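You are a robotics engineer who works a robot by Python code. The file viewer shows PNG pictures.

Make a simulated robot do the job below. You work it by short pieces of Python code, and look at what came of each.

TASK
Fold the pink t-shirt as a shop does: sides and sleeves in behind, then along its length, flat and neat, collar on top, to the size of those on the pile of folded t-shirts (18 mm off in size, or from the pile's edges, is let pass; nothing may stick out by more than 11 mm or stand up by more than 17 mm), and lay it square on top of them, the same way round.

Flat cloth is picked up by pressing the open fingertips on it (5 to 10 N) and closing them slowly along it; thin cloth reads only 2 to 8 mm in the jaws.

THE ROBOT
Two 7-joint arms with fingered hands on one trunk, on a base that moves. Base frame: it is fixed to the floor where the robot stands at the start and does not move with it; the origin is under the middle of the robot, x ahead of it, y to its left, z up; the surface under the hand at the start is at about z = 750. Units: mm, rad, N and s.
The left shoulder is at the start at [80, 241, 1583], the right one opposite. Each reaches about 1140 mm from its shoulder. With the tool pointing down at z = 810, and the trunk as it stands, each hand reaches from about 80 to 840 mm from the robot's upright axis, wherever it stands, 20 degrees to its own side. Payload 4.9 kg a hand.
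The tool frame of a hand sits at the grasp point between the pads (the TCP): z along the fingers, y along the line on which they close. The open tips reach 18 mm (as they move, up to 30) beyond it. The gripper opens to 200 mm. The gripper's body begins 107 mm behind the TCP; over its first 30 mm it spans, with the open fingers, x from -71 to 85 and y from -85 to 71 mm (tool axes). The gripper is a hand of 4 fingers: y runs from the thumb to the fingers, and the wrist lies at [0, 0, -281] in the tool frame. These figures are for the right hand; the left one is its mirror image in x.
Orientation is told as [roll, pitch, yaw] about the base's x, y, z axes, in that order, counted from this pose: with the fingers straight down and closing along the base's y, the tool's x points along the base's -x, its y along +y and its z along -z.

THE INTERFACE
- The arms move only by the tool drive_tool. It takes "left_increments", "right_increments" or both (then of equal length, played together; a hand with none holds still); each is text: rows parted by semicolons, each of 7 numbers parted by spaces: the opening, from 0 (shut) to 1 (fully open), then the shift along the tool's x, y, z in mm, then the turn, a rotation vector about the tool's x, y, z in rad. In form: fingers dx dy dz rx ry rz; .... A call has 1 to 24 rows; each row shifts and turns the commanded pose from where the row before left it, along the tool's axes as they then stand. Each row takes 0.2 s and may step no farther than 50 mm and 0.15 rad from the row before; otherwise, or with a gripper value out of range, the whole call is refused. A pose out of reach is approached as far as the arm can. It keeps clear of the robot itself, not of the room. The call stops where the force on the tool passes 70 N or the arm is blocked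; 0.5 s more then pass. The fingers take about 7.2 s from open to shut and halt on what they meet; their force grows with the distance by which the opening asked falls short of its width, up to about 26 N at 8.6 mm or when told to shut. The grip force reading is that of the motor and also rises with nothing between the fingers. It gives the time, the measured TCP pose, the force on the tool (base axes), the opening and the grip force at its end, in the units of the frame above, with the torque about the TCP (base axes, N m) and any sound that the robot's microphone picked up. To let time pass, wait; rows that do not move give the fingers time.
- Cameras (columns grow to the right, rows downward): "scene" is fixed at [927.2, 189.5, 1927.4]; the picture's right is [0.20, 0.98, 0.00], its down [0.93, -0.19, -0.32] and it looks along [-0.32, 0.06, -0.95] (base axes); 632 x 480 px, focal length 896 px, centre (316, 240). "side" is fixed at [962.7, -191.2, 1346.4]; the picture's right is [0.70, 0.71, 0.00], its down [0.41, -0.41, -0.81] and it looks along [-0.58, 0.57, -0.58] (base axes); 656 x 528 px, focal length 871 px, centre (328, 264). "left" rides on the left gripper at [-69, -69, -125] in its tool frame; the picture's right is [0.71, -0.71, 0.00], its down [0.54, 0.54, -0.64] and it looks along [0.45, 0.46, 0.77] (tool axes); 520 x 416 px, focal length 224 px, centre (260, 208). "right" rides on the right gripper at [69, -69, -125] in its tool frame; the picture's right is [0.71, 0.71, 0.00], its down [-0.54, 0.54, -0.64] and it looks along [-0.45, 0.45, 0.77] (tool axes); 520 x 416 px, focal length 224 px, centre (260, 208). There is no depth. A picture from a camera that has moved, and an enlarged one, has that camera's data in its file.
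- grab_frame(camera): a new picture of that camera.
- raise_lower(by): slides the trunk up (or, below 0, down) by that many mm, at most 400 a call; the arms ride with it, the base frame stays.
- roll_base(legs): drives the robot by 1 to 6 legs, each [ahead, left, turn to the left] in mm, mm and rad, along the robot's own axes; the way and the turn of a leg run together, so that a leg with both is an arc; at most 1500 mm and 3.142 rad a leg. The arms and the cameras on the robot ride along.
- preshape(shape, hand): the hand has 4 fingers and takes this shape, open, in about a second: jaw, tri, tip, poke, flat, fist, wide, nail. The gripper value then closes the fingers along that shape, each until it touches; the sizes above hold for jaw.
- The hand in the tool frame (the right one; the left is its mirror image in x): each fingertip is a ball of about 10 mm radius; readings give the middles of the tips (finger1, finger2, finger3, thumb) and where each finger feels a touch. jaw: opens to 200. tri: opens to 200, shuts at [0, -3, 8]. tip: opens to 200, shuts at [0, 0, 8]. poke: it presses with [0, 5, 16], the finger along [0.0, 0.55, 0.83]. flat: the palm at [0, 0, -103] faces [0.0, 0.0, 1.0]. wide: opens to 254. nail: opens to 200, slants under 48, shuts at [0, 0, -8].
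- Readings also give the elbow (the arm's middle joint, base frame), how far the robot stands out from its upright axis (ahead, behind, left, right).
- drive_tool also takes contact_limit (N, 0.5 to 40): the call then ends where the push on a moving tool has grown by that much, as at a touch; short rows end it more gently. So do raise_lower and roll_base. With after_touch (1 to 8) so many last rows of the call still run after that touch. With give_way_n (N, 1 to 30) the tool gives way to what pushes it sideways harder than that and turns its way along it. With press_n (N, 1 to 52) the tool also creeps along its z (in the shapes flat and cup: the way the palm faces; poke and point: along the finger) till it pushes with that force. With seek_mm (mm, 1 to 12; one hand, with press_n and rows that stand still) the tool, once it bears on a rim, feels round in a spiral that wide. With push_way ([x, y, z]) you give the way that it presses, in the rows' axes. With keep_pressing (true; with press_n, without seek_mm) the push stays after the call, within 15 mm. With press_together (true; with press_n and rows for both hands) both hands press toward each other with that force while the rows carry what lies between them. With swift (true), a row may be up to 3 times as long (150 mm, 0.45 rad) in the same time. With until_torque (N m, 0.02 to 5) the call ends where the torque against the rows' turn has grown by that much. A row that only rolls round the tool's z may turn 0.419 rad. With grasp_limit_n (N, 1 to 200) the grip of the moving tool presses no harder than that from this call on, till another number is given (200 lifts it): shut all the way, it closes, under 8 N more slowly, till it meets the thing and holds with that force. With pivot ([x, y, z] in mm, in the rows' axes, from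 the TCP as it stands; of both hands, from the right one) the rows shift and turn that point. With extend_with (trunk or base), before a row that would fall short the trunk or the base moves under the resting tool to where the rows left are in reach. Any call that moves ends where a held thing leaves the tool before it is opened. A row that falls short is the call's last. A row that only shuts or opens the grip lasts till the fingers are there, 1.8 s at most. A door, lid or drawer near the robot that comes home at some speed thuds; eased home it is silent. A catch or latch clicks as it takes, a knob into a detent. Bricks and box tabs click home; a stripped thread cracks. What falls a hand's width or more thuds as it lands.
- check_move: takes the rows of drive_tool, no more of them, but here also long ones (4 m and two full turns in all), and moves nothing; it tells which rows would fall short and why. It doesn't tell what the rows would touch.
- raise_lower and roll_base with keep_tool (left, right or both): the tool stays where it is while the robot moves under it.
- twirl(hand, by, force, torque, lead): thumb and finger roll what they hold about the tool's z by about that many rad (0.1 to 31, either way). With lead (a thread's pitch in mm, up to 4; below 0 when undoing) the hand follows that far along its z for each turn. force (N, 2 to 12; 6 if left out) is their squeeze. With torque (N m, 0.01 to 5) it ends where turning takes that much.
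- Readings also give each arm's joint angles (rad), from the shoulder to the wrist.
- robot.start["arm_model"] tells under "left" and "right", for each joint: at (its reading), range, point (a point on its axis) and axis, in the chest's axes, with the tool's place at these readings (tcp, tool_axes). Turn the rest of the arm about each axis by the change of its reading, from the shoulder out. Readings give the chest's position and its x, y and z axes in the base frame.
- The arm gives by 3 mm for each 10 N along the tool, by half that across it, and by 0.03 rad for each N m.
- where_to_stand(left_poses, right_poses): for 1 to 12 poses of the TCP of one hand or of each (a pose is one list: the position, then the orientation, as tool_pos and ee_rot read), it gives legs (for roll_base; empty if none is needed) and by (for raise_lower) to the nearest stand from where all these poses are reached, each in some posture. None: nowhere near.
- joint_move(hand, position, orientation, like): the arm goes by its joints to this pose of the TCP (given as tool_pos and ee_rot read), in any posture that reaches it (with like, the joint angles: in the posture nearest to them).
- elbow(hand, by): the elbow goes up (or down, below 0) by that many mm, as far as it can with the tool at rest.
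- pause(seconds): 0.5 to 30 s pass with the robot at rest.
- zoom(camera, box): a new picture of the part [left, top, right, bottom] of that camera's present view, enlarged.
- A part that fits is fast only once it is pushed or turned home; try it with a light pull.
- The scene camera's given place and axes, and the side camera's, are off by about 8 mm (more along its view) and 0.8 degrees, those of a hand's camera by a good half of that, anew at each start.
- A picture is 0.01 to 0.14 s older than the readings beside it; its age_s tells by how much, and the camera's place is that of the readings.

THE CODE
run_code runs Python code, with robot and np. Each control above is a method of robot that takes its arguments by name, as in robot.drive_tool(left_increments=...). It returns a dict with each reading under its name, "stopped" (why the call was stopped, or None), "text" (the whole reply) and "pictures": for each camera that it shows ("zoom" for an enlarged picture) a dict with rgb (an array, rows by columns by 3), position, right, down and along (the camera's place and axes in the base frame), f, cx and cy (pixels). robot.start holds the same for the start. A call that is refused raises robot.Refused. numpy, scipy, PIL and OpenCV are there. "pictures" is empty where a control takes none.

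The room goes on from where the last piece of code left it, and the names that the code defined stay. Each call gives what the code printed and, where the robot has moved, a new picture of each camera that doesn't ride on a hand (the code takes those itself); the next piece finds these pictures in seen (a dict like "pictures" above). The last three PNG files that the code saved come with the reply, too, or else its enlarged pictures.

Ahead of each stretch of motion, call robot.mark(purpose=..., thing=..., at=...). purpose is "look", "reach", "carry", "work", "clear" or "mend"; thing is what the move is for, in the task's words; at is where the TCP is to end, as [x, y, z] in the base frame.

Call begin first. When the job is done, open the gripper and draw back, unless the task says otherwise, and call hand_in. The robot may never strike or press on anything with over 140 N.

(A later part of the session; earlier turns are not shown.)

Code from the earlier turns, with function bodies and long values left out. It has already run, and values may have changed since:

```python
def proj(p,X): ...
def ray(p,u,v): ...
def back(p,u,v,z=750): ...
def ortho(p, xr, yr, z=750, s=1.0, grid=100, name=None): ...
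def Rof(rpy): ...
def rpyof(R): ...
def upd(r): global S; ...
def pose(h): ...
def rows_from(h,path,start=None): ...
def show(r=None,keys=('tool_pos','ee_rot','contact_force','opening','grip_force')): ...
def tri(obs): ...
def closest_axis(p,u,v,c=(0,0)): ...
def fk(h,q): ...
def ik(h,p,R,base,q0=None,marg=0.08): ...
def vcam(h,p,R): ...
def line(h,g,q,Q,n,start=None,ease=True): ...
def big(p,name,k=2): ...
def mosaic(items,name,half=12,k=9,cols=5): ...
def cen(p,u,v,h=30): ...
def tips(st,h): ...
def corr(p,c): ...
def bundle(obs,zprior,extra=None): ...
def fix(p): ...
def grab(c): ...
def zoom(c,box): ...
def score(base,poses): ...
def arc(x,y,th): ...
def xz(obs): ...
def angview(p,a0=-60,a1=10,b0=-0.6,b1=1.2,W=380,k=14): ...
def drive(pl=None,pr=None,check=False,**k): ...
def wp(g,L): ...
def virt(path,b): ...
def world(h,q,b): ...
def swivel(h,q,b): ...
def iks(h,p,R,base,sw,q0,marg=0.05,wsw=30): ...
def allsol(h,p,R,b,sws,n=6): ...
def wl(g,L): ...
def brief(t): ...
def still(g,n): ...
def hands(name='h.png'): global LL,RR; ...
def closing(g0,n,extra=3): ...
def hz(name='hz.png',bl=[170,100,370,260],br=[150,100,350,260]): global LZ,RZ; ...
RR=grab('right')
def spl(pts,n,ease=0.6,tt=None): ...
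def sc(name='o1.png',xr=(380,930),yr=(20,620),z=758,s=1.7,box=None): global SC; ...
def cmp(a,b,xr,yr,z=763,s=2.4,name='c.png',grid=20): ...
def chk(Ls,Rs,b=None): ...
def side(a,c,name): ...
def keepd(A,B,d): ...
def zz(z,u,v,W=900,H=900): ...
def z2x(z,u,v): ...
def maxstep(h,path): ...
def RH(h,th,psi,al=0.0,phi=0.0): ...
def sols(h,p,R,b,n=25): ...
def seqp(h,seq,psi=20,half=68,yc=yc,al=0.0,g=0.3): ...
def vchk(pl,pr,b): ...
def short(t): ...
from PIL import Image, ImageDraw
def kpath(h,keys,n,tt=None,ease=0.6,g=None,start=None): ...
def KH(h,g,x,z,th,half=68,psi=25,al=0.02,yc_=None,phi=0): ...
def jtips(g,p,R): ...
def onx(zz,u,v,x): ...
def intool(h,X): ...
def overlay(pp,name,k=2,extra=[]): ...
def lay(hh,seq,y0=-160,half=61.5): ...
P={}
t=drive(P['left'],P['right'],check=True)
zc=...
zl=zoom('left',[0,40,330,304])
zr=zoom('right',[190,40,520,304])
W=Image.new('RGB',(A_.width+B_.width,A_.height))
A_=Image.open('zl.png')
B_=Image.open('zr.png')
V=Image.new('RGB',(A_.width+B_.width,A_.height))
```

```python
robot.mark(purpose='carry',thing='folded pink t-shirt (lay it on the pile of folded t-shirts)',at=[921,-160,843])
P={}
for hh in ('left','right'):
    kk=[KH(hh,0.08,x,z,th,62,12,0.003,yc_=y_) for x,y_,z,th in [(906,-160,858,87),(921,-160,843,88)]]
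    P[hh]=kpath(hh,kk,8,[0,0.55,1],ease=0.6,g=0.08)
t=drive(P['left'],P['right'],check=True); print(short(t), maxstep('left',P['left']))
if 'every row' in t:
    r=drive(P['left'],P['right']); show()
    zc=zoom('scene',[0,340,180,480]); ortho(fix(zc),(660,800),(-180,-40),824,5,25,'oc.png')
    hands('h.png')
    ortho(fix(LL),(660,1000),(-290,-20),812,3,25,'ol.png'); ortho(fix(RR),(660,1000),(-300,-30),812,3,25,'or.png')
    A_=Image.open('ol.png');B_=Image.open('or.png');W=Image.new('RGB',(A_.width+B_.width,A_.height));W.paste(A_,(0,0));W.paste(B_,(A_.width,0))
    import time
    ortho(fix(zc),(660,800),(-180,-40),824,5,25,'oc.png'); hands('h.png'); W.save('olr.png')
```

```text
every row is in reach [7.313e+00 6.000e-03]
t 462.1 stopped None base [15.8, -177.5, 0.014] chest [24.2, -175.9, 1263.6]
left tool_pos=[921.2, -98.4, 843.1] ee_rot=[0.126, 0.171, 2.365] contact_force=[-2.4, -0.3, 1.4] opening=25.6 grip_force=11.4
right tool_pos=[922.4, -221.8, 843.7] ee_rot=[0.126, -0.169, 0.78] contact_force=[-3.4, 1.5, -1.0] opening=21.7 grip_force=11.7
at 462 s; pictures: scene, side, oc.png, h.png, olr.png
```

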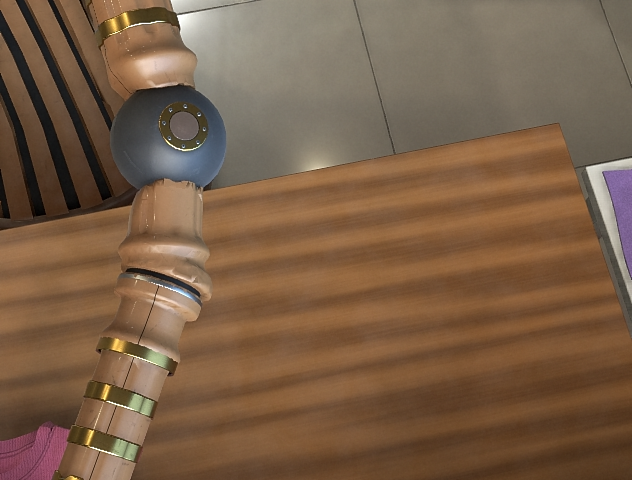

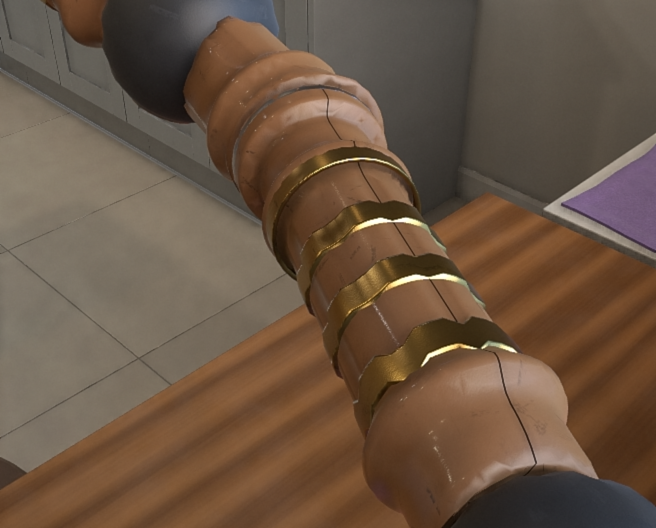

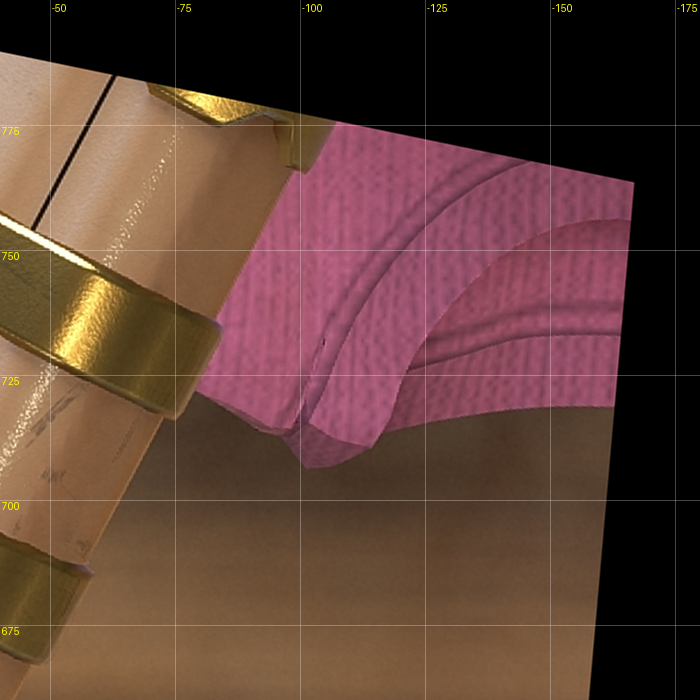

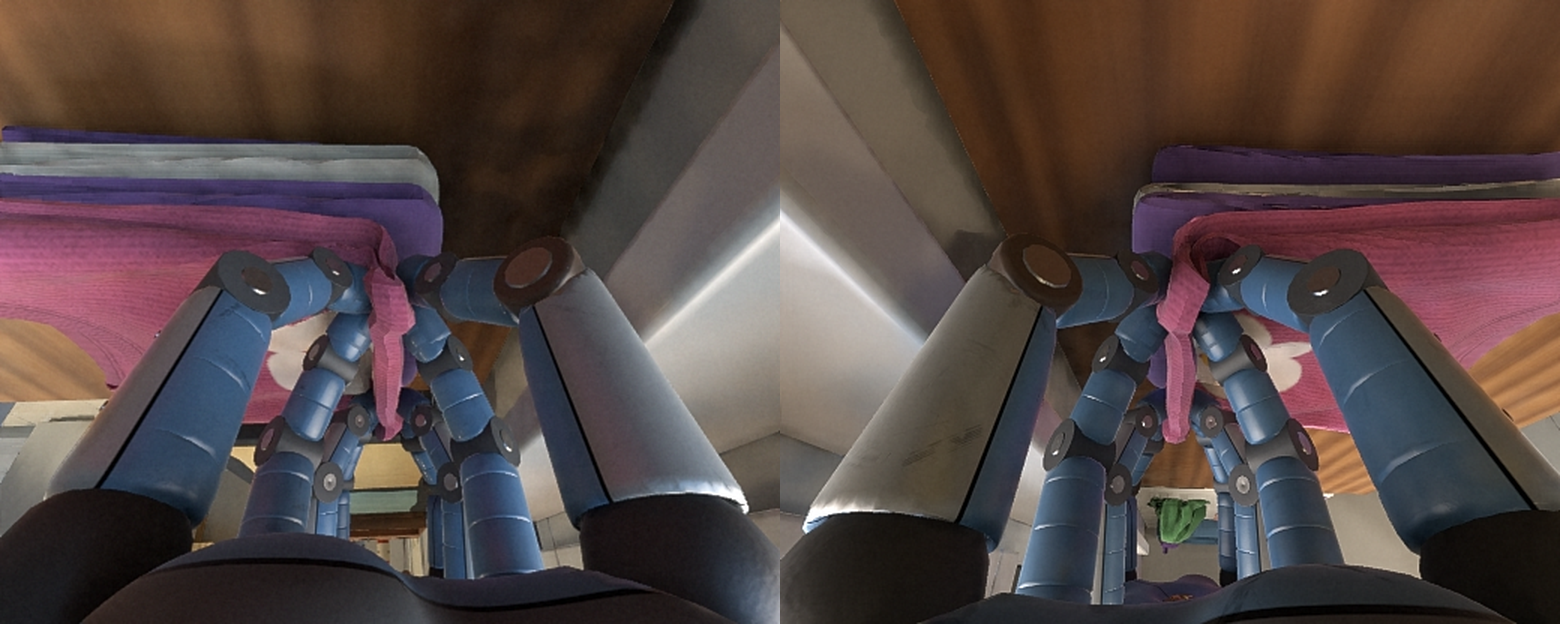

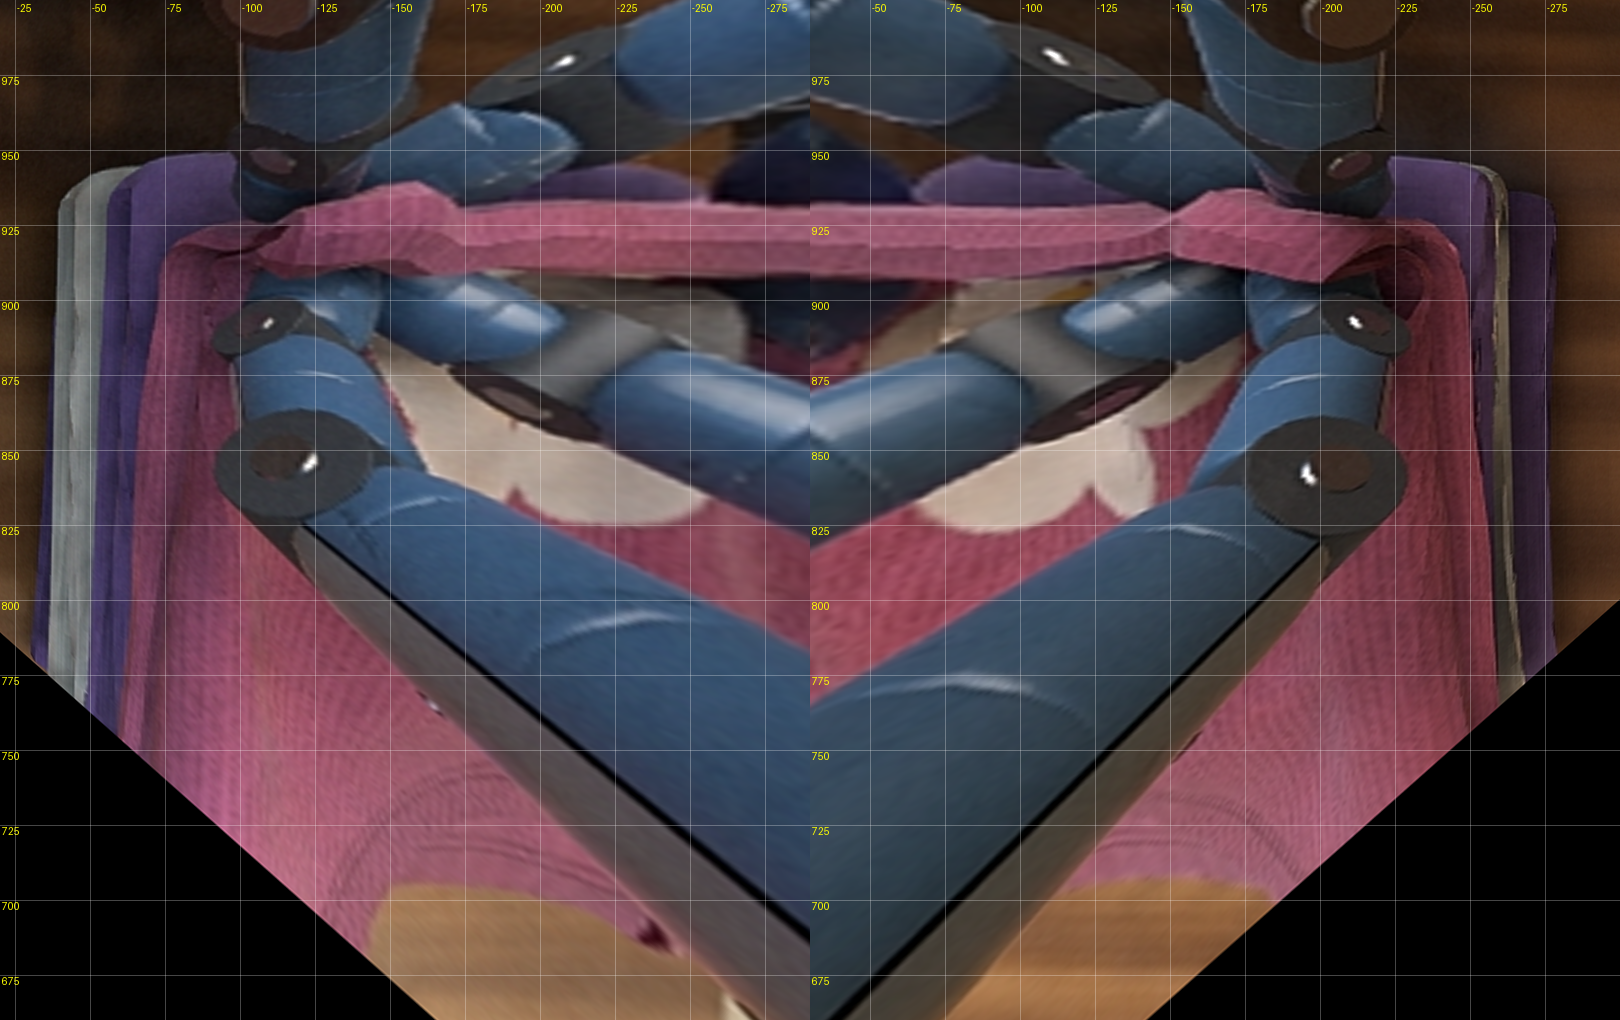

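```python
ex=[(1000,y_,z_) for y_ in range(-400,100,10) for z_ in (856,882)]+[(1043,y_,750) for y_ in range(-400,100,10)]
overlay(grab('left'),'ovl.png',3,ex)
```

```text
at 462 s; pictures: ovl.png
```

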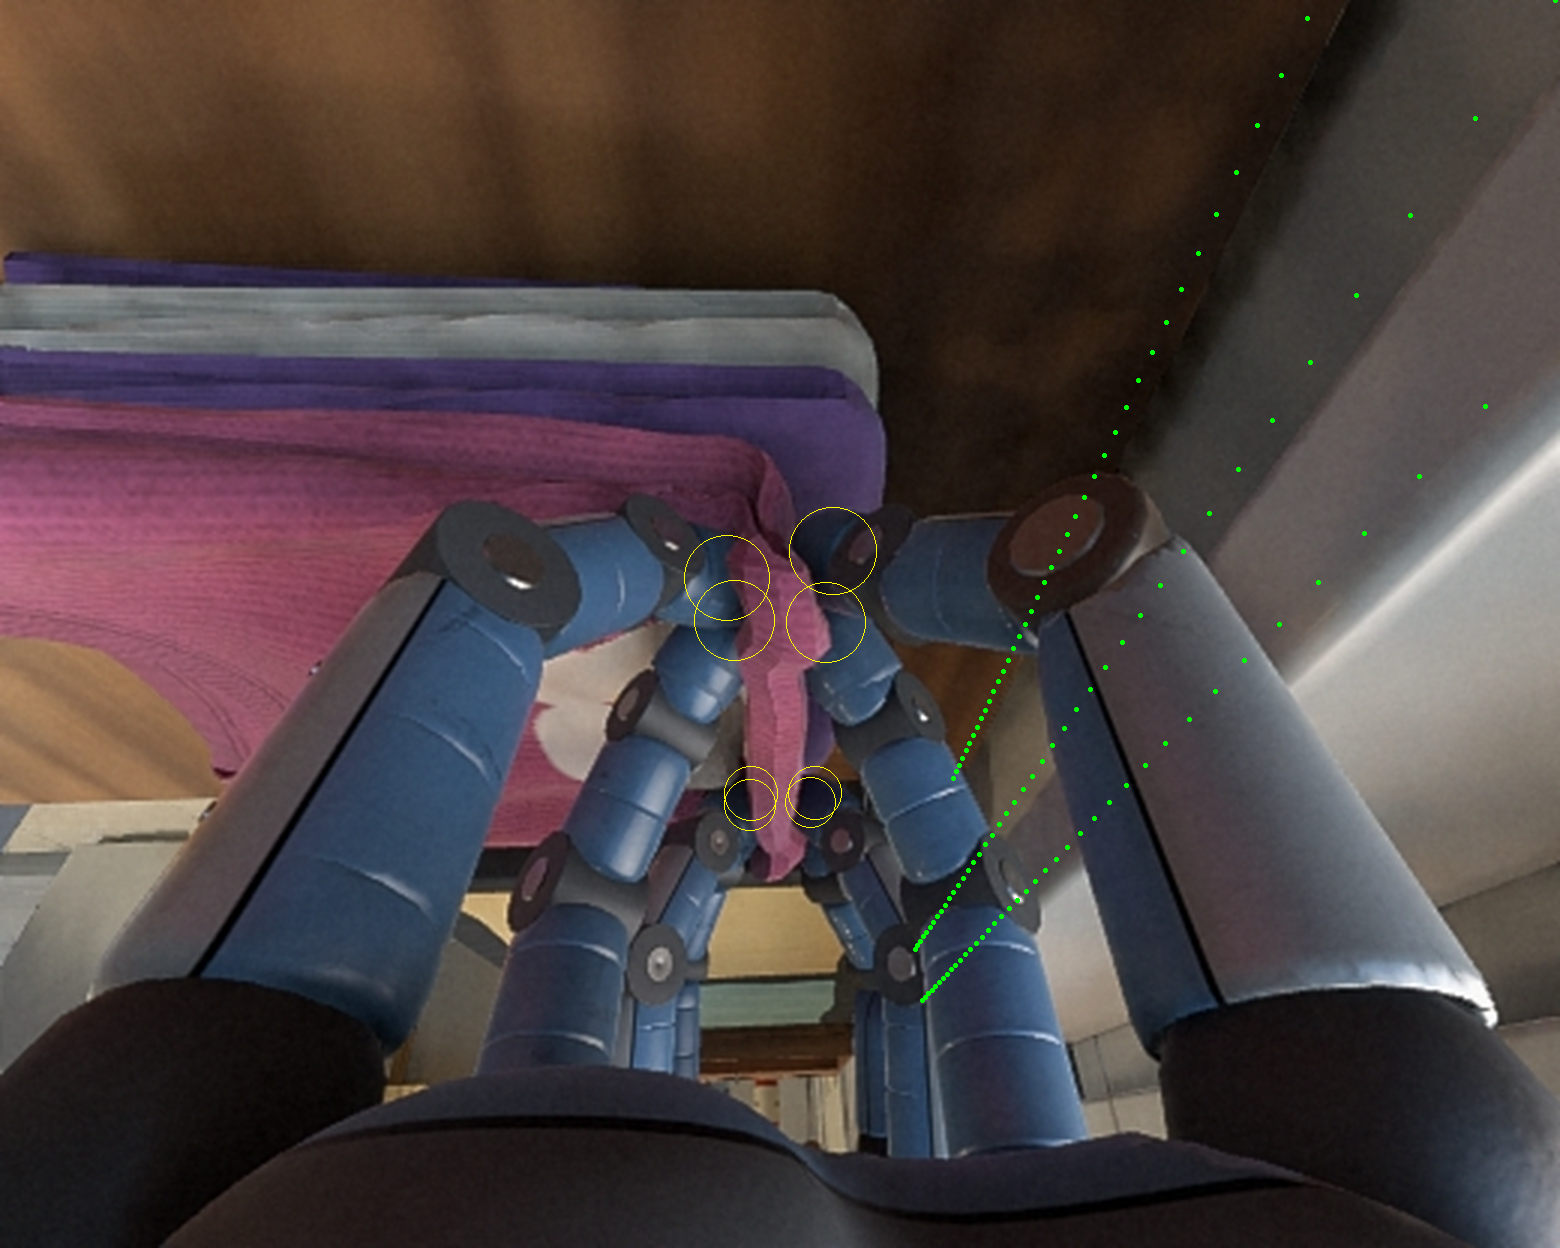

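```python
robot.mark(purpose='clear',thing='folded pink t-shirt (let go on the pile)',at=[936,-160,905])
P={}
for hh in ('left','right'):
    kk=[KH(hh,g_,x,z,th,hf,12,0.003,yc_=-160) for g_,x,z,th,hf in [(0.17,923,845,87.5,65),(0.26,930,850,84,69),(0.27,941,860,79,70),(0.27,936,905,72,72)]]
    P[hh]=kpath(hh,kk,15,[0,0.22,0.46,0.7,1],ease=0.0,g=0.10)
t=drive(P['left'],P['right'],check=True); print(short(t), maxstep('left',P['left']))
if 'every row' in t:
    r=drive(P['left'],P['right']); show()
    hands('h.png')
```

```text
every row is in reach [13.689  0.027]
t 465.7 stopped None base [15.8, -177.5, 0.014] chest [24.6, -176.0, 1262.6]
left tool_pos=[935.5, -87.7, 904.4] ee_rot=[-0.087, 0.361, 2.314] contact_force=[-0.1, -0.8, -0.1] opening=53.8 grip_force=0.1
right tool_pos=[935.3, -232.8, 904.5] ee_rot=[-0.089, -0.366, 0.838] contact_force=[-3.1, 0.6, -1.5] opening=51.7 grip_force=0.1
at 466 s; pictures: scene, side, h.png
```

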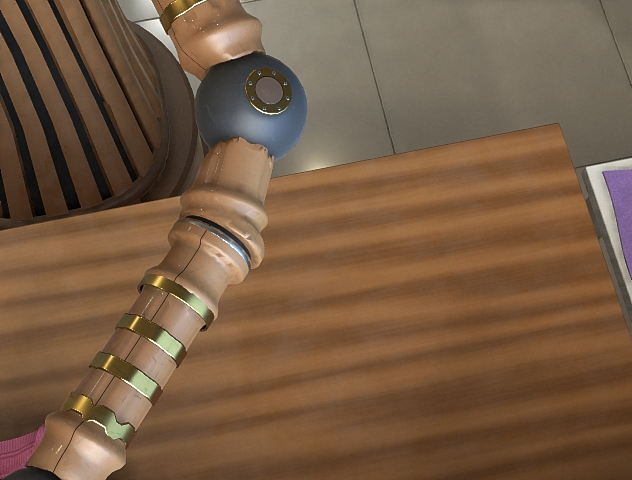

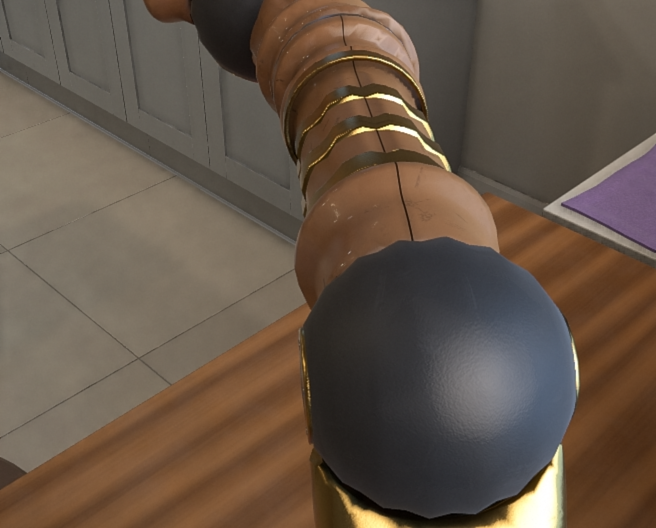

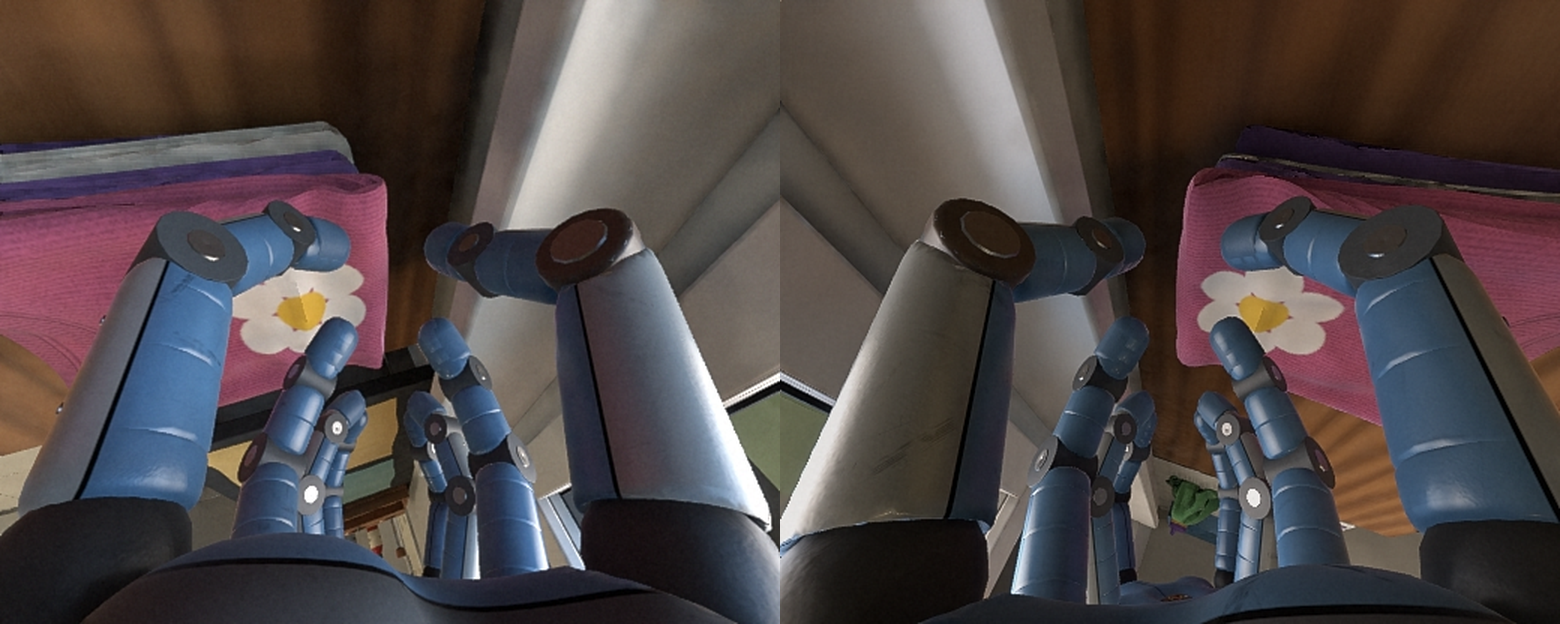

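```python
zl1=zoom('left',[90,70,310,246]); zr1=zoom('right',[220,70,440,246])
L1=grab('left'); R1=grab('right')
robot.mark(purpose='clear',thing='folded pink t-shirt (draw back)',at=[650,-160,985])
P={}
for hh in ('left','right'):
    kk=[KH(hh,g_,x,z,th,hf,12,0.003,yc_=-160) for g_,x,z,th,hf in [(0.3,860,945,72,80),(0.45,650,985,72,100)]]
    P[hh]=kpath(hh,kk,12,[0,0.33,1],ease=0.7,g=0.27)
t=drive(P['left'],P['right'],check=True); print(short(t), maxstep('left',P['left']))
if 'every row' in t:
    r=drive(P['left'],P['right']); show()
    hands('h.png')
    big(zl1,'zl.png',2);big(zr1,'zr.png',2)
```

```text
every row is in reach [3.4256e+01 2.0000e-03]
t 468.6 stopped None base [15.8, -177.5, 0.014] chest [21.9, -176.0, 1262.6]
left tool_pos=[649.4, -59.4, 983.8] ee_rot=[-0.084, 0.372, 2.309] contact_force=[0.9, -0.8, -0.7] opening=89.7 grip_force=0.1
right tool_pos=[650.5, -259.7, 984.6] ee_rot=[-0.086, -0.37, 0.841] contact_force=[-2.2, -1.3, -0.5] opening=87.6 grip_force=0.1
at 469 s; pictures: scene, side, h.png, zl.png, zr.png
```

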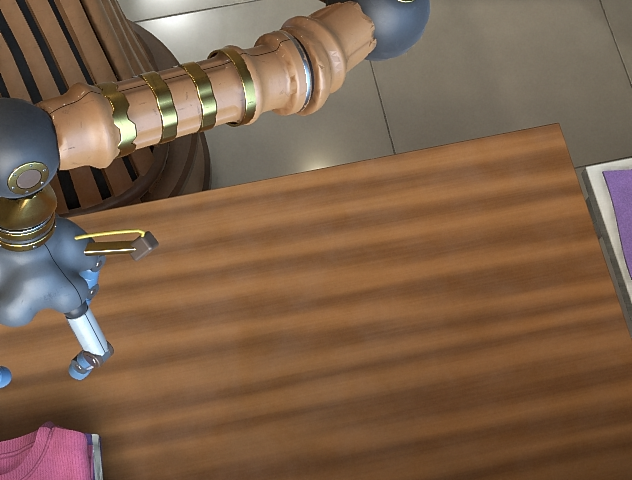

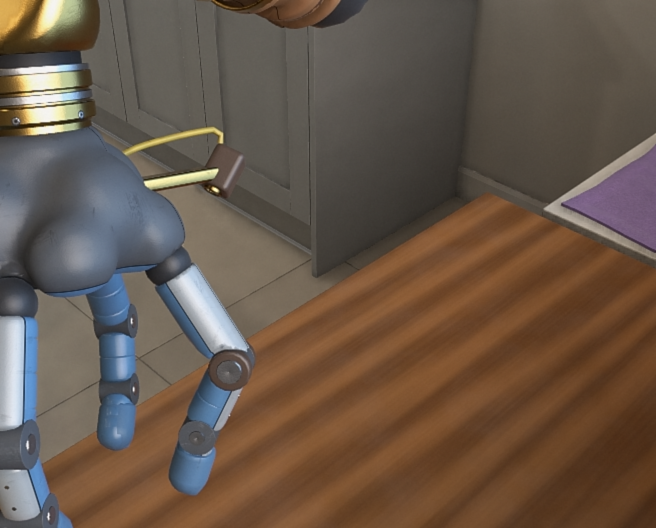

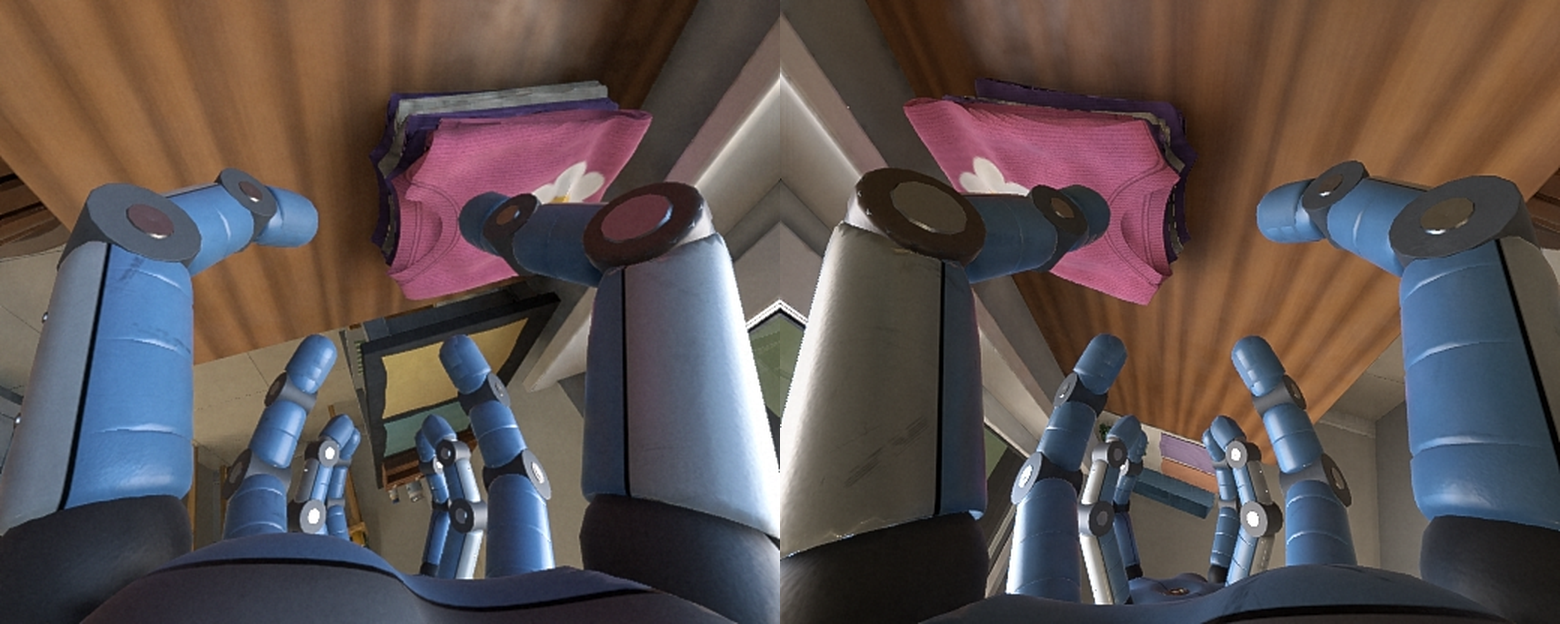

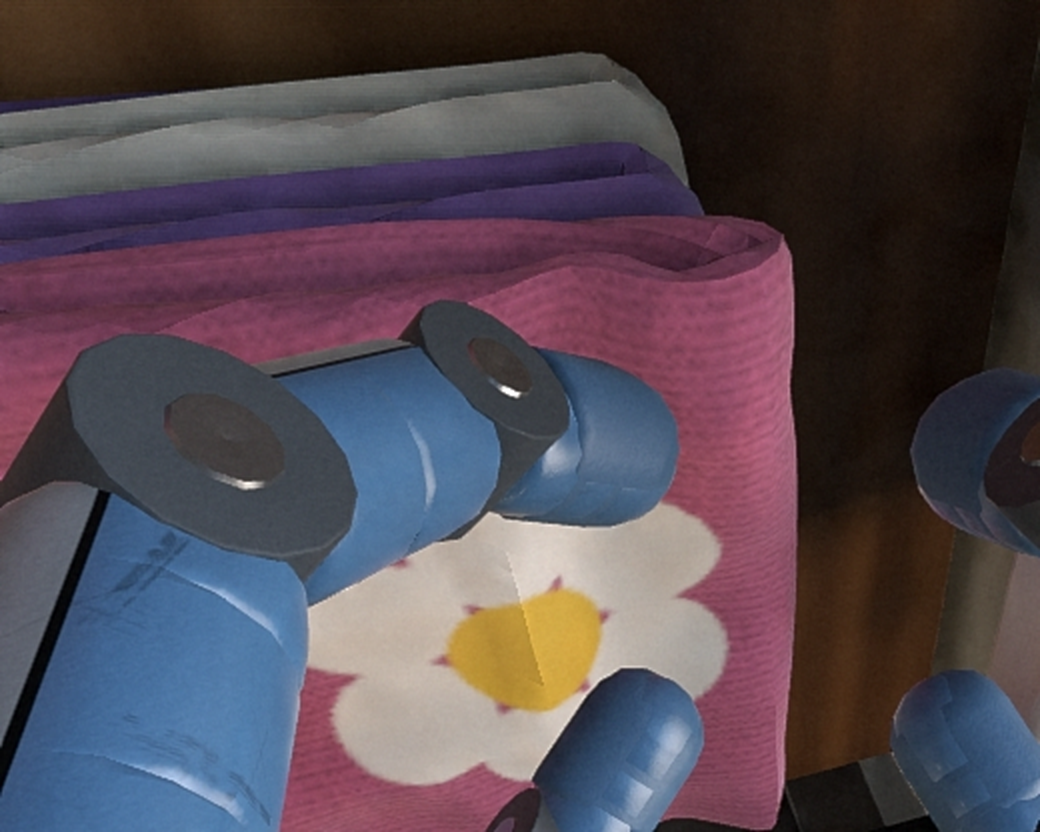

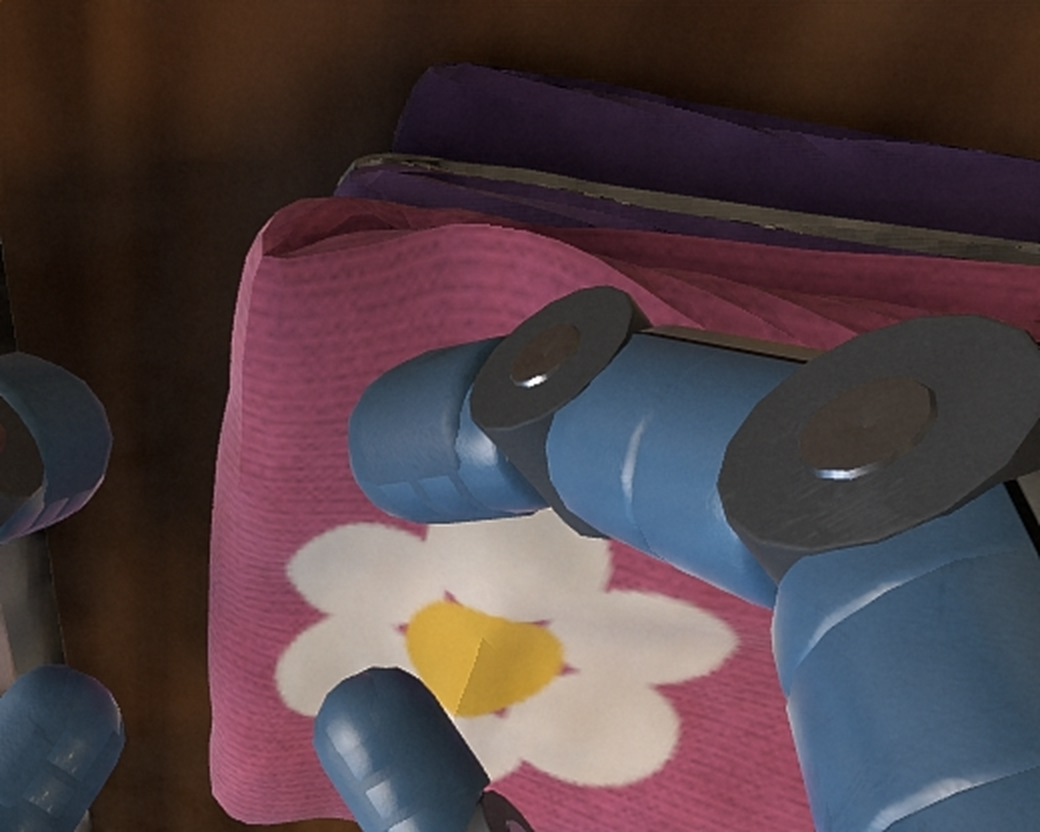

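```python
zl2=zoom('left',[235,40,445,208]); zr2=zoom('right',[75,40,285,208])
zc2=zoom('scene',[0,400,110,480])
big(zl2,'zl.png',3);big(zr2,'zr.png',3); big(zc2,'zc.png',2)
```

```text
at 469 s; pictures: zl.png, zr.png, zc.png
```

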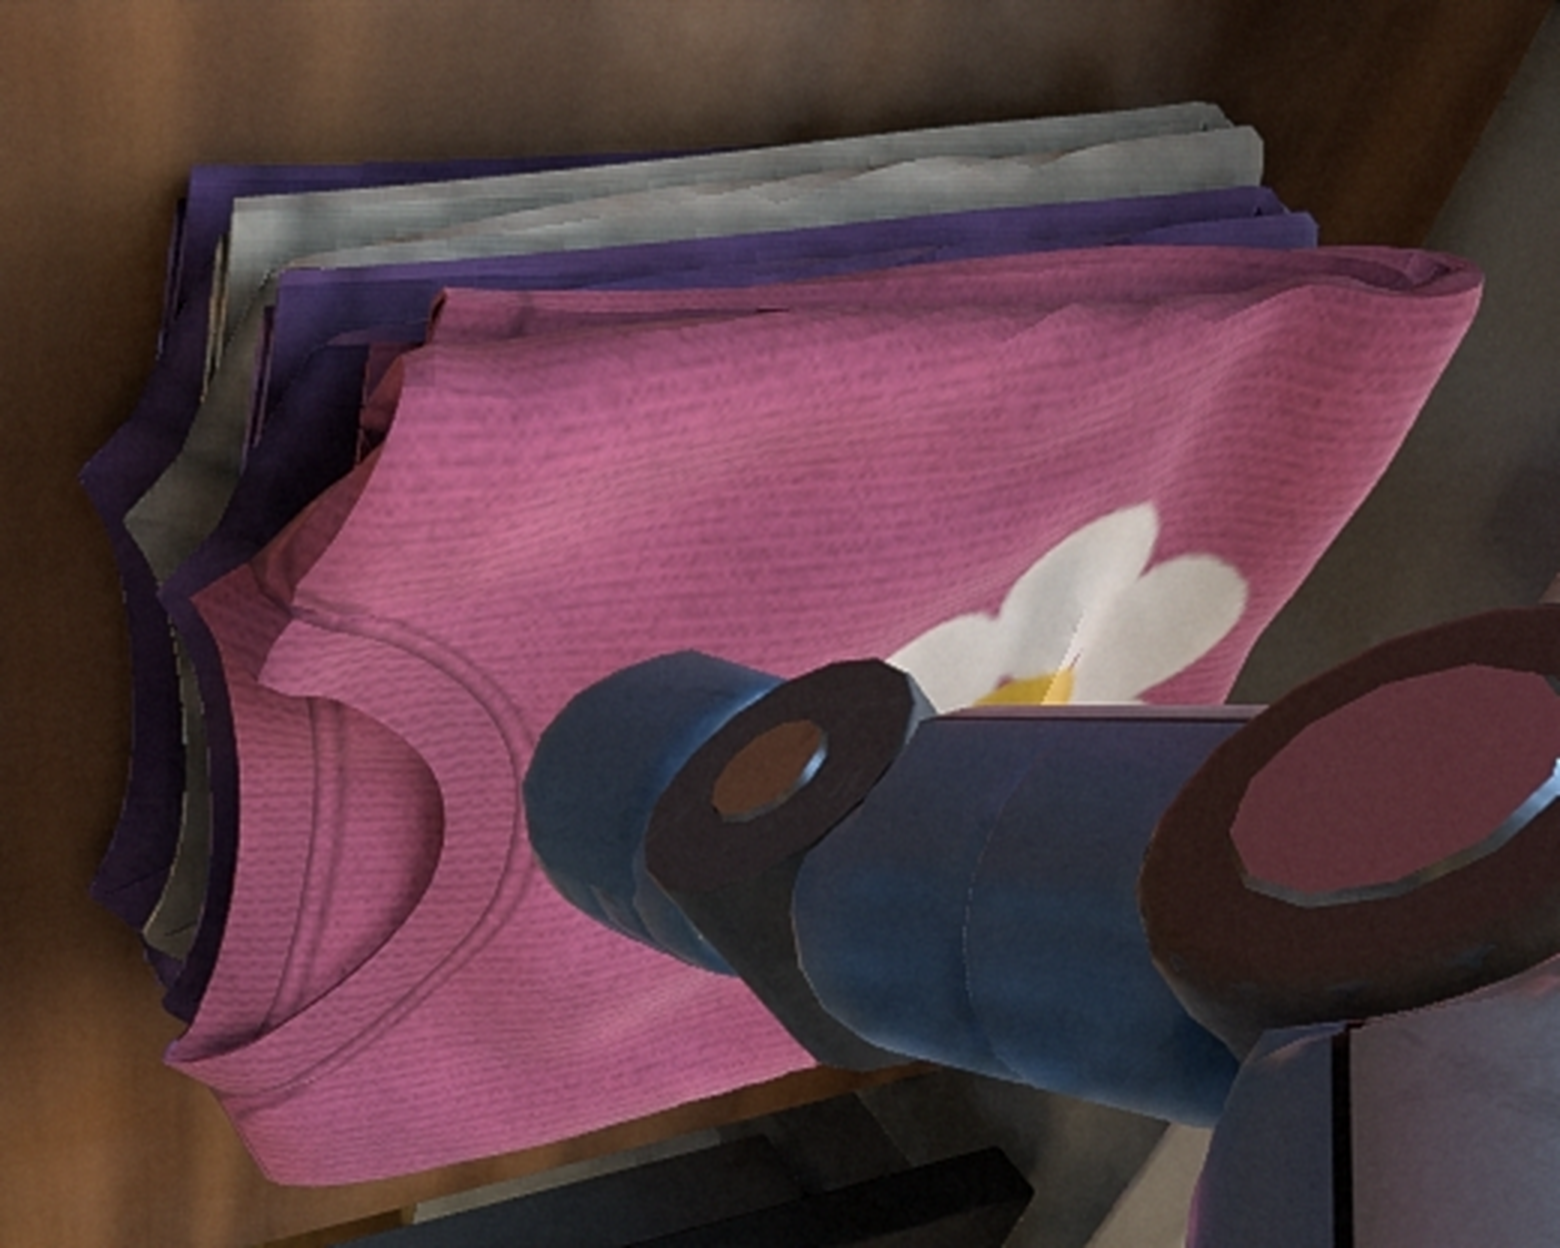

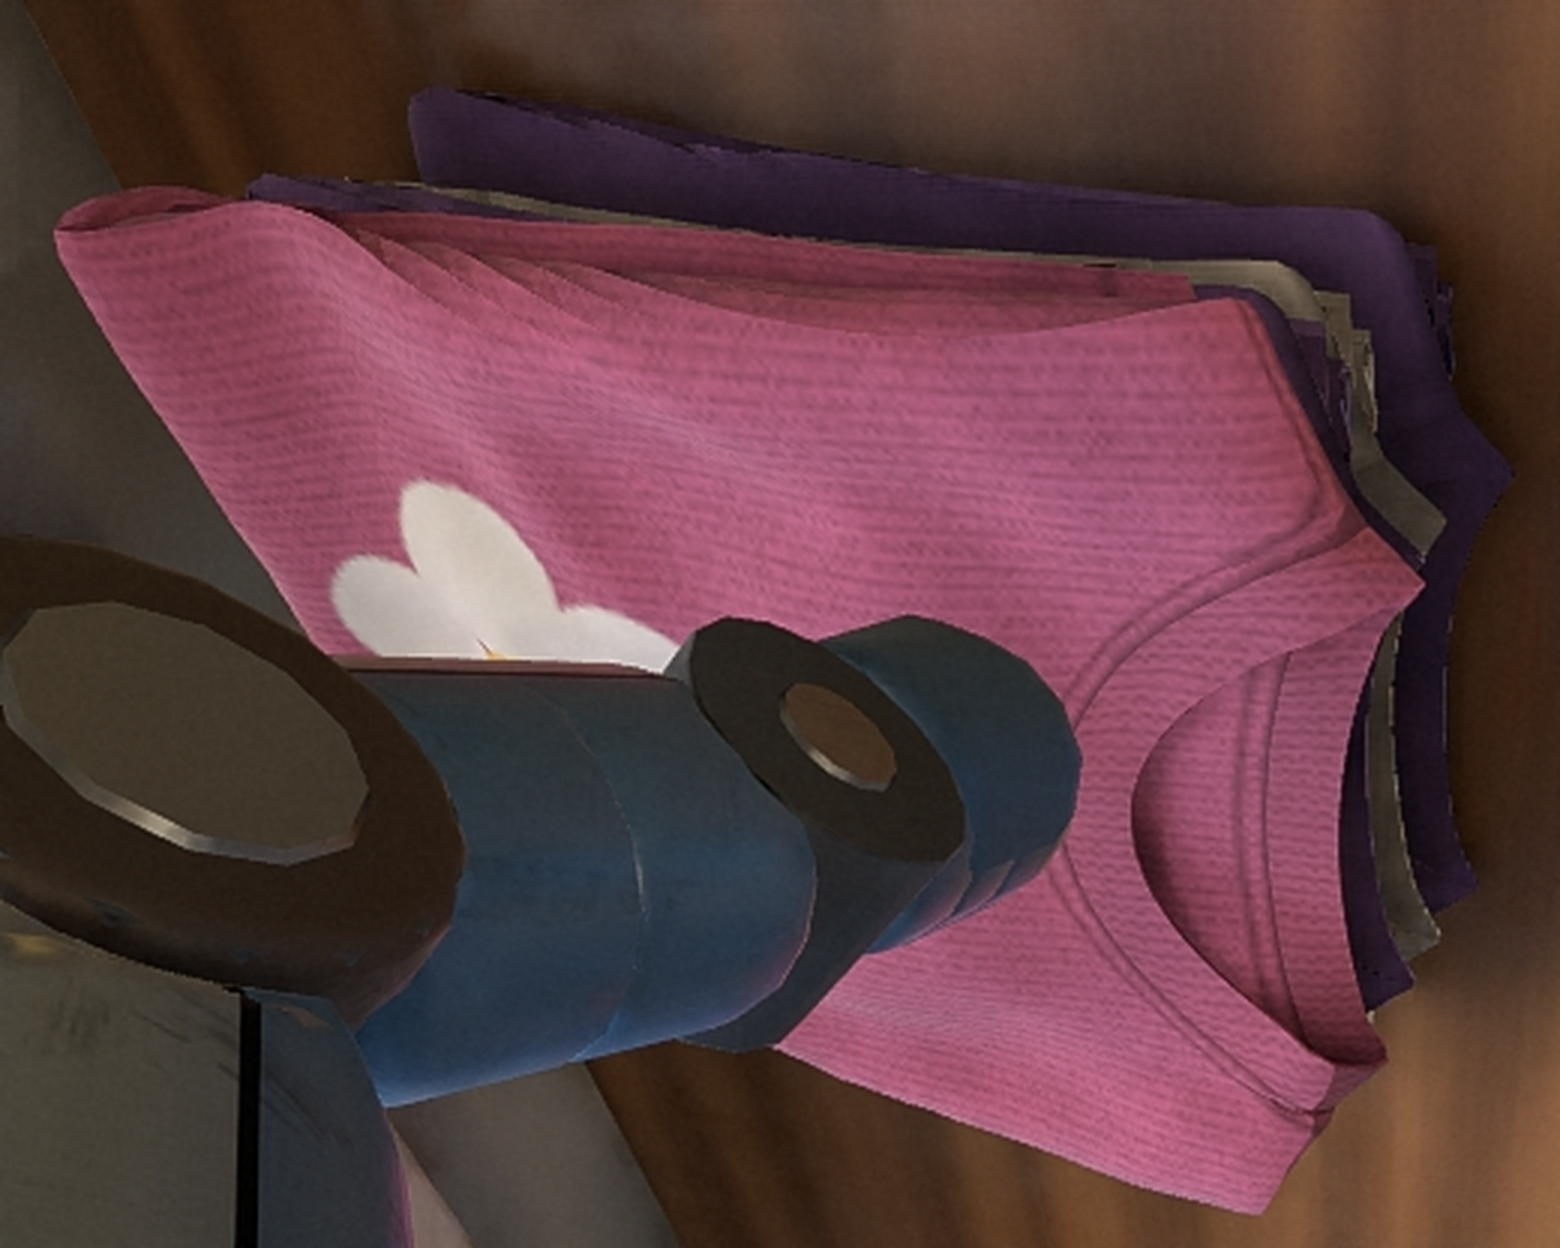

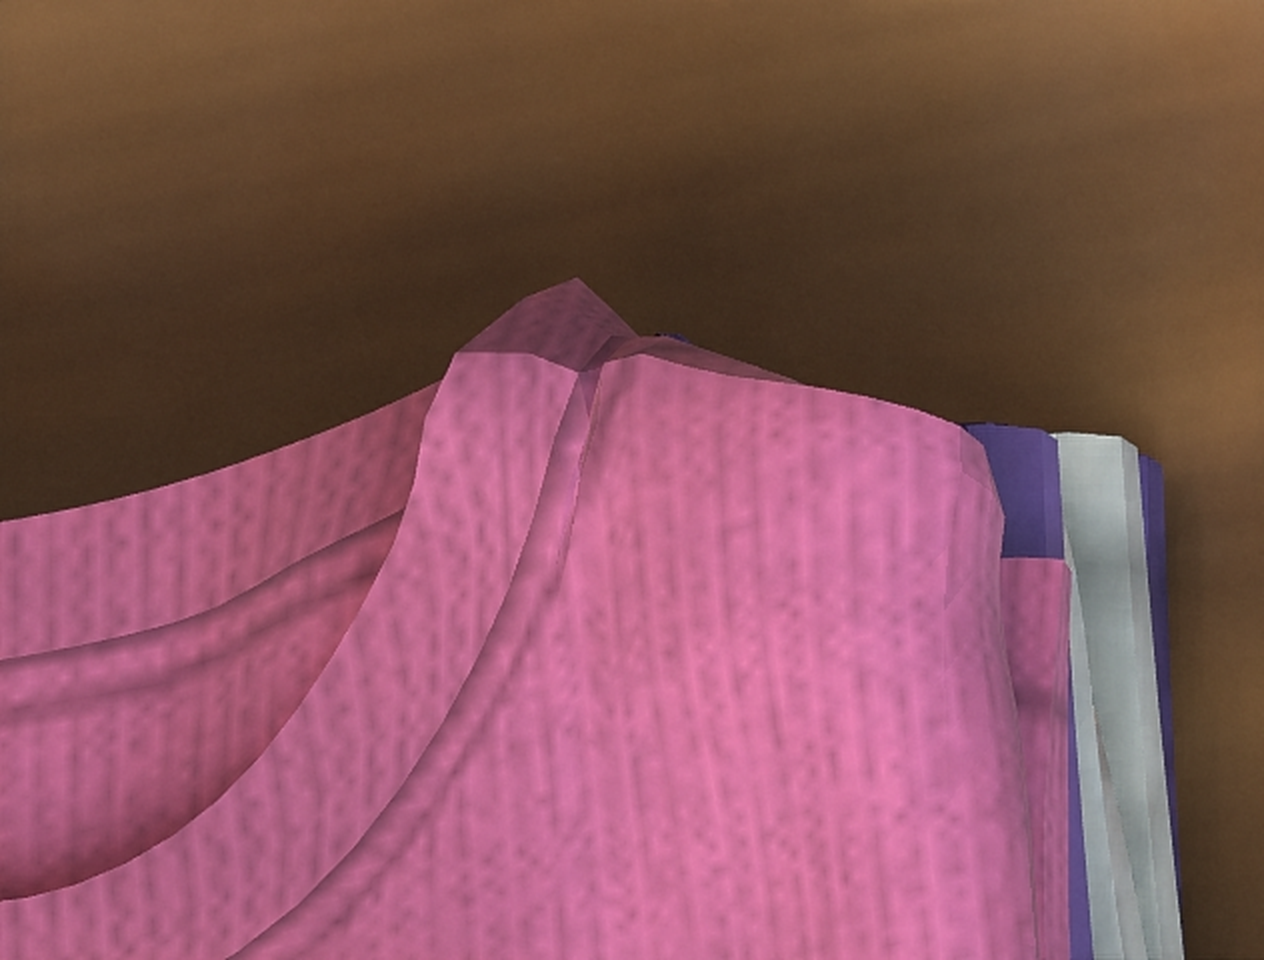

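```python
def t3(zz,u,v): return (zz,u*2/3,v*2/3)
FE={'L tip low':[t3(zl2,192,598),t3(zr2,1386,1058),(zc2,577,278)],
'L collar up':[t3(zl2,260,680),(zc2,457,352)],
'L neck seam':[t3(zl2,293,612),t3(zr2,1312,1113),(zc2,590,372)],
'R tip':[t3(zl2,166,1055),t3(zr2,1424,585)],
'R shoulder':[t3(zl2,275,1182),t3(zr2,1245,298)],
'L shoulder':[t3(zl2,425,348),t3(zr2,1258,1213),(zc2,965,428)],
'L hem':[t3(zl2,445,290),(zc2,1068,560)],
'L foldcorner':[t3(zl2,1480,275),(zl1,785,235)],
'R foldcorner':[t3(zr2,55,232),(zr1,262,250)],
'L ridge':[t3(zl2,1300,287),(zl1,575,255)],
'R ridge':[t3(zr2,275,203),(zr1,480,225)],
'petal notch L-far':[t3(zl2,1140,578),(zl1,640,510)],
'front collar apex':[t3(zl2,443,820),t3(zr2,1131,812)],
'back collar mid':[t3(zl2,240,820),t3(zr2,1338,820)],
'purple neckL':[t3(zl2,158,595),t3(zr2,1413,985)],
}
for k,L in FE.items(): print(k, tri([z2x(*a) for a in L]))
# flower notches seen in both close views
for k,L in {'y notch far-left':[(zl1,610,615),(zr1,400,628)],'y notch near':[(zl1,437,660),(zr1,575,668)],'petal gap far':[(zl1,678,598),(zr1,328,612)],'y notch L':[(zl1,558,580),(zr1,440,712)],'y notch R':[(zl1,583,688),(zr1,447,592)],'y notch nearR':[(zl1,500,712),(zr1,545,620)],'y notch nearL':[(zl1,468,608),(zr1,502,715)],'near petal tip':[(zl1,333,715),(zr1,738,640)]}.items():
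    print(k, tri([z2x(*a) for a in L]))
```

```text
L tip low (array([ 706.1, -101.2,  819.7]), [1.2, 1.2, 1.2])
L collar up (array([ 713.5, -110.9,  833.1]), [1.0, 1.0])
L neck seam (array([718.8, -96.3, 837. ]), [1.2, 0.8, 1.0])
R tip (array([ 701.9, -218.5,  816. ]), [0.8, 0.8])
R shoulder (array([ 729.3, -266. ,  824.2]), [1.4, 1.4])
L shoulder (array([734.4, -56. , 839.8]), [3.8, 0.5, 3.6])
L hem (array([746. , -52.7, 824.1]), [1.2, 1.2])
L foldcorner (array([954.7, -67.9, 836.5]), [1.9, 1.9])
R foldcorner (array([ 947.3, -257.3,  848. ]), [0.4, 0.4])
L ridge (array([918.1, -68. , 831.1]), [1.5, 1.5])
R ridge (array([ 914.9, -258.5,  829.6]), [0.5, 0.5])
petal notch L-far (array([ 922.7, -132.7,  824.9]), [0.8, 0.8])
front collar apex (array([ 762.3, -159.8,  823.1]), [1.0, 1.0])
back collar mid (array([ 720.6, -158.9,  810.6]), [0.9, 0.9])
purple neckL (array([ 705.5, -109.1,  802.3]), [0.9, 0.9])
y notch far-left (array([ 911.5, -157.8,  832.5]), [0.3, 0.3])
y notch near (array([ 870.8, -159.1,  832.7]), [0.5, 0.5])
petal gap far (array([ 928.6, -157.4,  832.6]), [0.7, 0.7])
y notch L (array([ 899.4, -136.9,  837.8]), [2.0, 2.0])
y notch R (array([ 902.3, -177.7,  836.4]), [1.5, 1.5])
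y notch nearR (array([ 881.3, -177.4,  837.6]), [1.1, 1.1])
y notch nearL (array([ 882.2, -140.3,  836.6]), [0.9, 0.9])
near petal tip (array([ 842. , -175.4,  828. ]), [0.1, 0.1])
at 469 s; pictures: none, as the robot has not moved
```

```python
import cv2
from scipy import ndimage as ndi
def warp(pp,X,Y,zz):
    pf=fix(pp); c=np.array(pf['position']); D=np.stack([X-c[0],Y-c[1],np.broadcast_to(zz,X.shape)-c[2]],-1)
    d_=D@np.array(pf['along']); u_=(D@np.array(pf['right']))/d_*pf['f']+pf['cx']-0.5; v_=(D@np.array(pf['down']))/d_*pf['f']+pf['cy']-0.5
    im=cv2.remap(pp['rgb'].astype(np.float32),u_.astype(np.float32),v_.astype(np.float32),cv2.INTER_LINEAR,borderValue=0)
    return im
def hmap(pairs,xr=(695,970),yr=(-275,-45),zr=(806,856),st=0.5,win=9):
    xs=np.arange(xr[1],xr[0],-st); ys=np.arange(yr[1],yr[0],-st); X,Y=np.meshgrid(xs,ys,indexing='ij')
    zs_=np.arange(zr[0],zr[1],0.5); C=np.zeros((len(zs_),)+X.shape,np.float32); Wt=np.zeros_like(C)
    G=lambda a,s:cv2.GaussianBlur(a,(0,0),s/st)
    for i,zz in enumerate(zs_):
        cache={}
        for A,B in pairs:
            for q_ in (A,B):
                if id(q_) not in cache:
                    im=warp(q_,X,Y,zz); gr=np.log(im.mean(-1)+5)
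                    m=((im[...,0]>im[...,2]*1.08)&(im[...,0]>60)&(im[...,0]>im[...,1]*1.45))|((im.min(-1)>120)&(im[...,0]>=im[...,2]))
                    hp=np.clip(G(gr,0.45)-G(gr,3.0),-0.05,0.05)
                    cache[id(q_)]=(hp,cv2.erode(m.astype(np.float32),np.ones((5,5))))
            (a,ma),(b,mb)=cache[id(A)],cache[id(B)]; m=ma*mb
            s_=win*0.6; w=G(m,s_)
            C[i]+=w*G(a*b*m,s_)/np.sqrt(G(a*a*m,s_)*G(b*b*m,s_)+1e-12); Wt[i]+=w
    Sc=C/(Wt+0.25); k=Sc.argmax(0)
    return X,Y,zs_[k],Sc.max(0)
zlA=zoom('left',[262,62,442,206]); zrA=zoom('right',[78,56,272,211])
X,Y,Hh,Q=hmap([(zl2,zr2),(zl1,zr1),(zl1,zl2),(zr1,zr2),(L1,zl2),(R1,zr2)])
def showh(X,Y,Hh,Q,name,th=0.25):
    col=cv2.applyColorMap(np.clip((Hh-810)/40*255,0,255).astype(np.uint8),cv2.COLORMAP_TURBO)[...,::-1].copy(); col[Q<th]=40
    im=Image.fromarray(col).resize((col.shape[1]*2,col.shape[0]*2),Image.NEAREST); dr=ImageDraw.Draw(im)
    for i in range(20,X.shape[0],40):
        for j in range(20,X.shape[1],40):
            if Q[i,j]>=th: dr.text((j*2-9,i*2-5),'%d'%Hh[i,j],fill=(0,0,0))
        dr.text((0,i*2-5),'%d'%X[i,0],fill=(255,255,255))
    for j in range(20,X.shape[1],40): dr.text((j*2-12,0),'%d'%Y[0,j],fill=(255,255,255))
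    im.save(name)
showh(X,Y,Hh,Q,'hm.png'); print(np.percentile(Hh[Q>0.3],[5,25,50,75,95]), (Q>0.3).mean())
```

```text
[809.  826.  837.  841.5 853. ] 0.5604782608695652
at 469 s; pictures: hm.png
```

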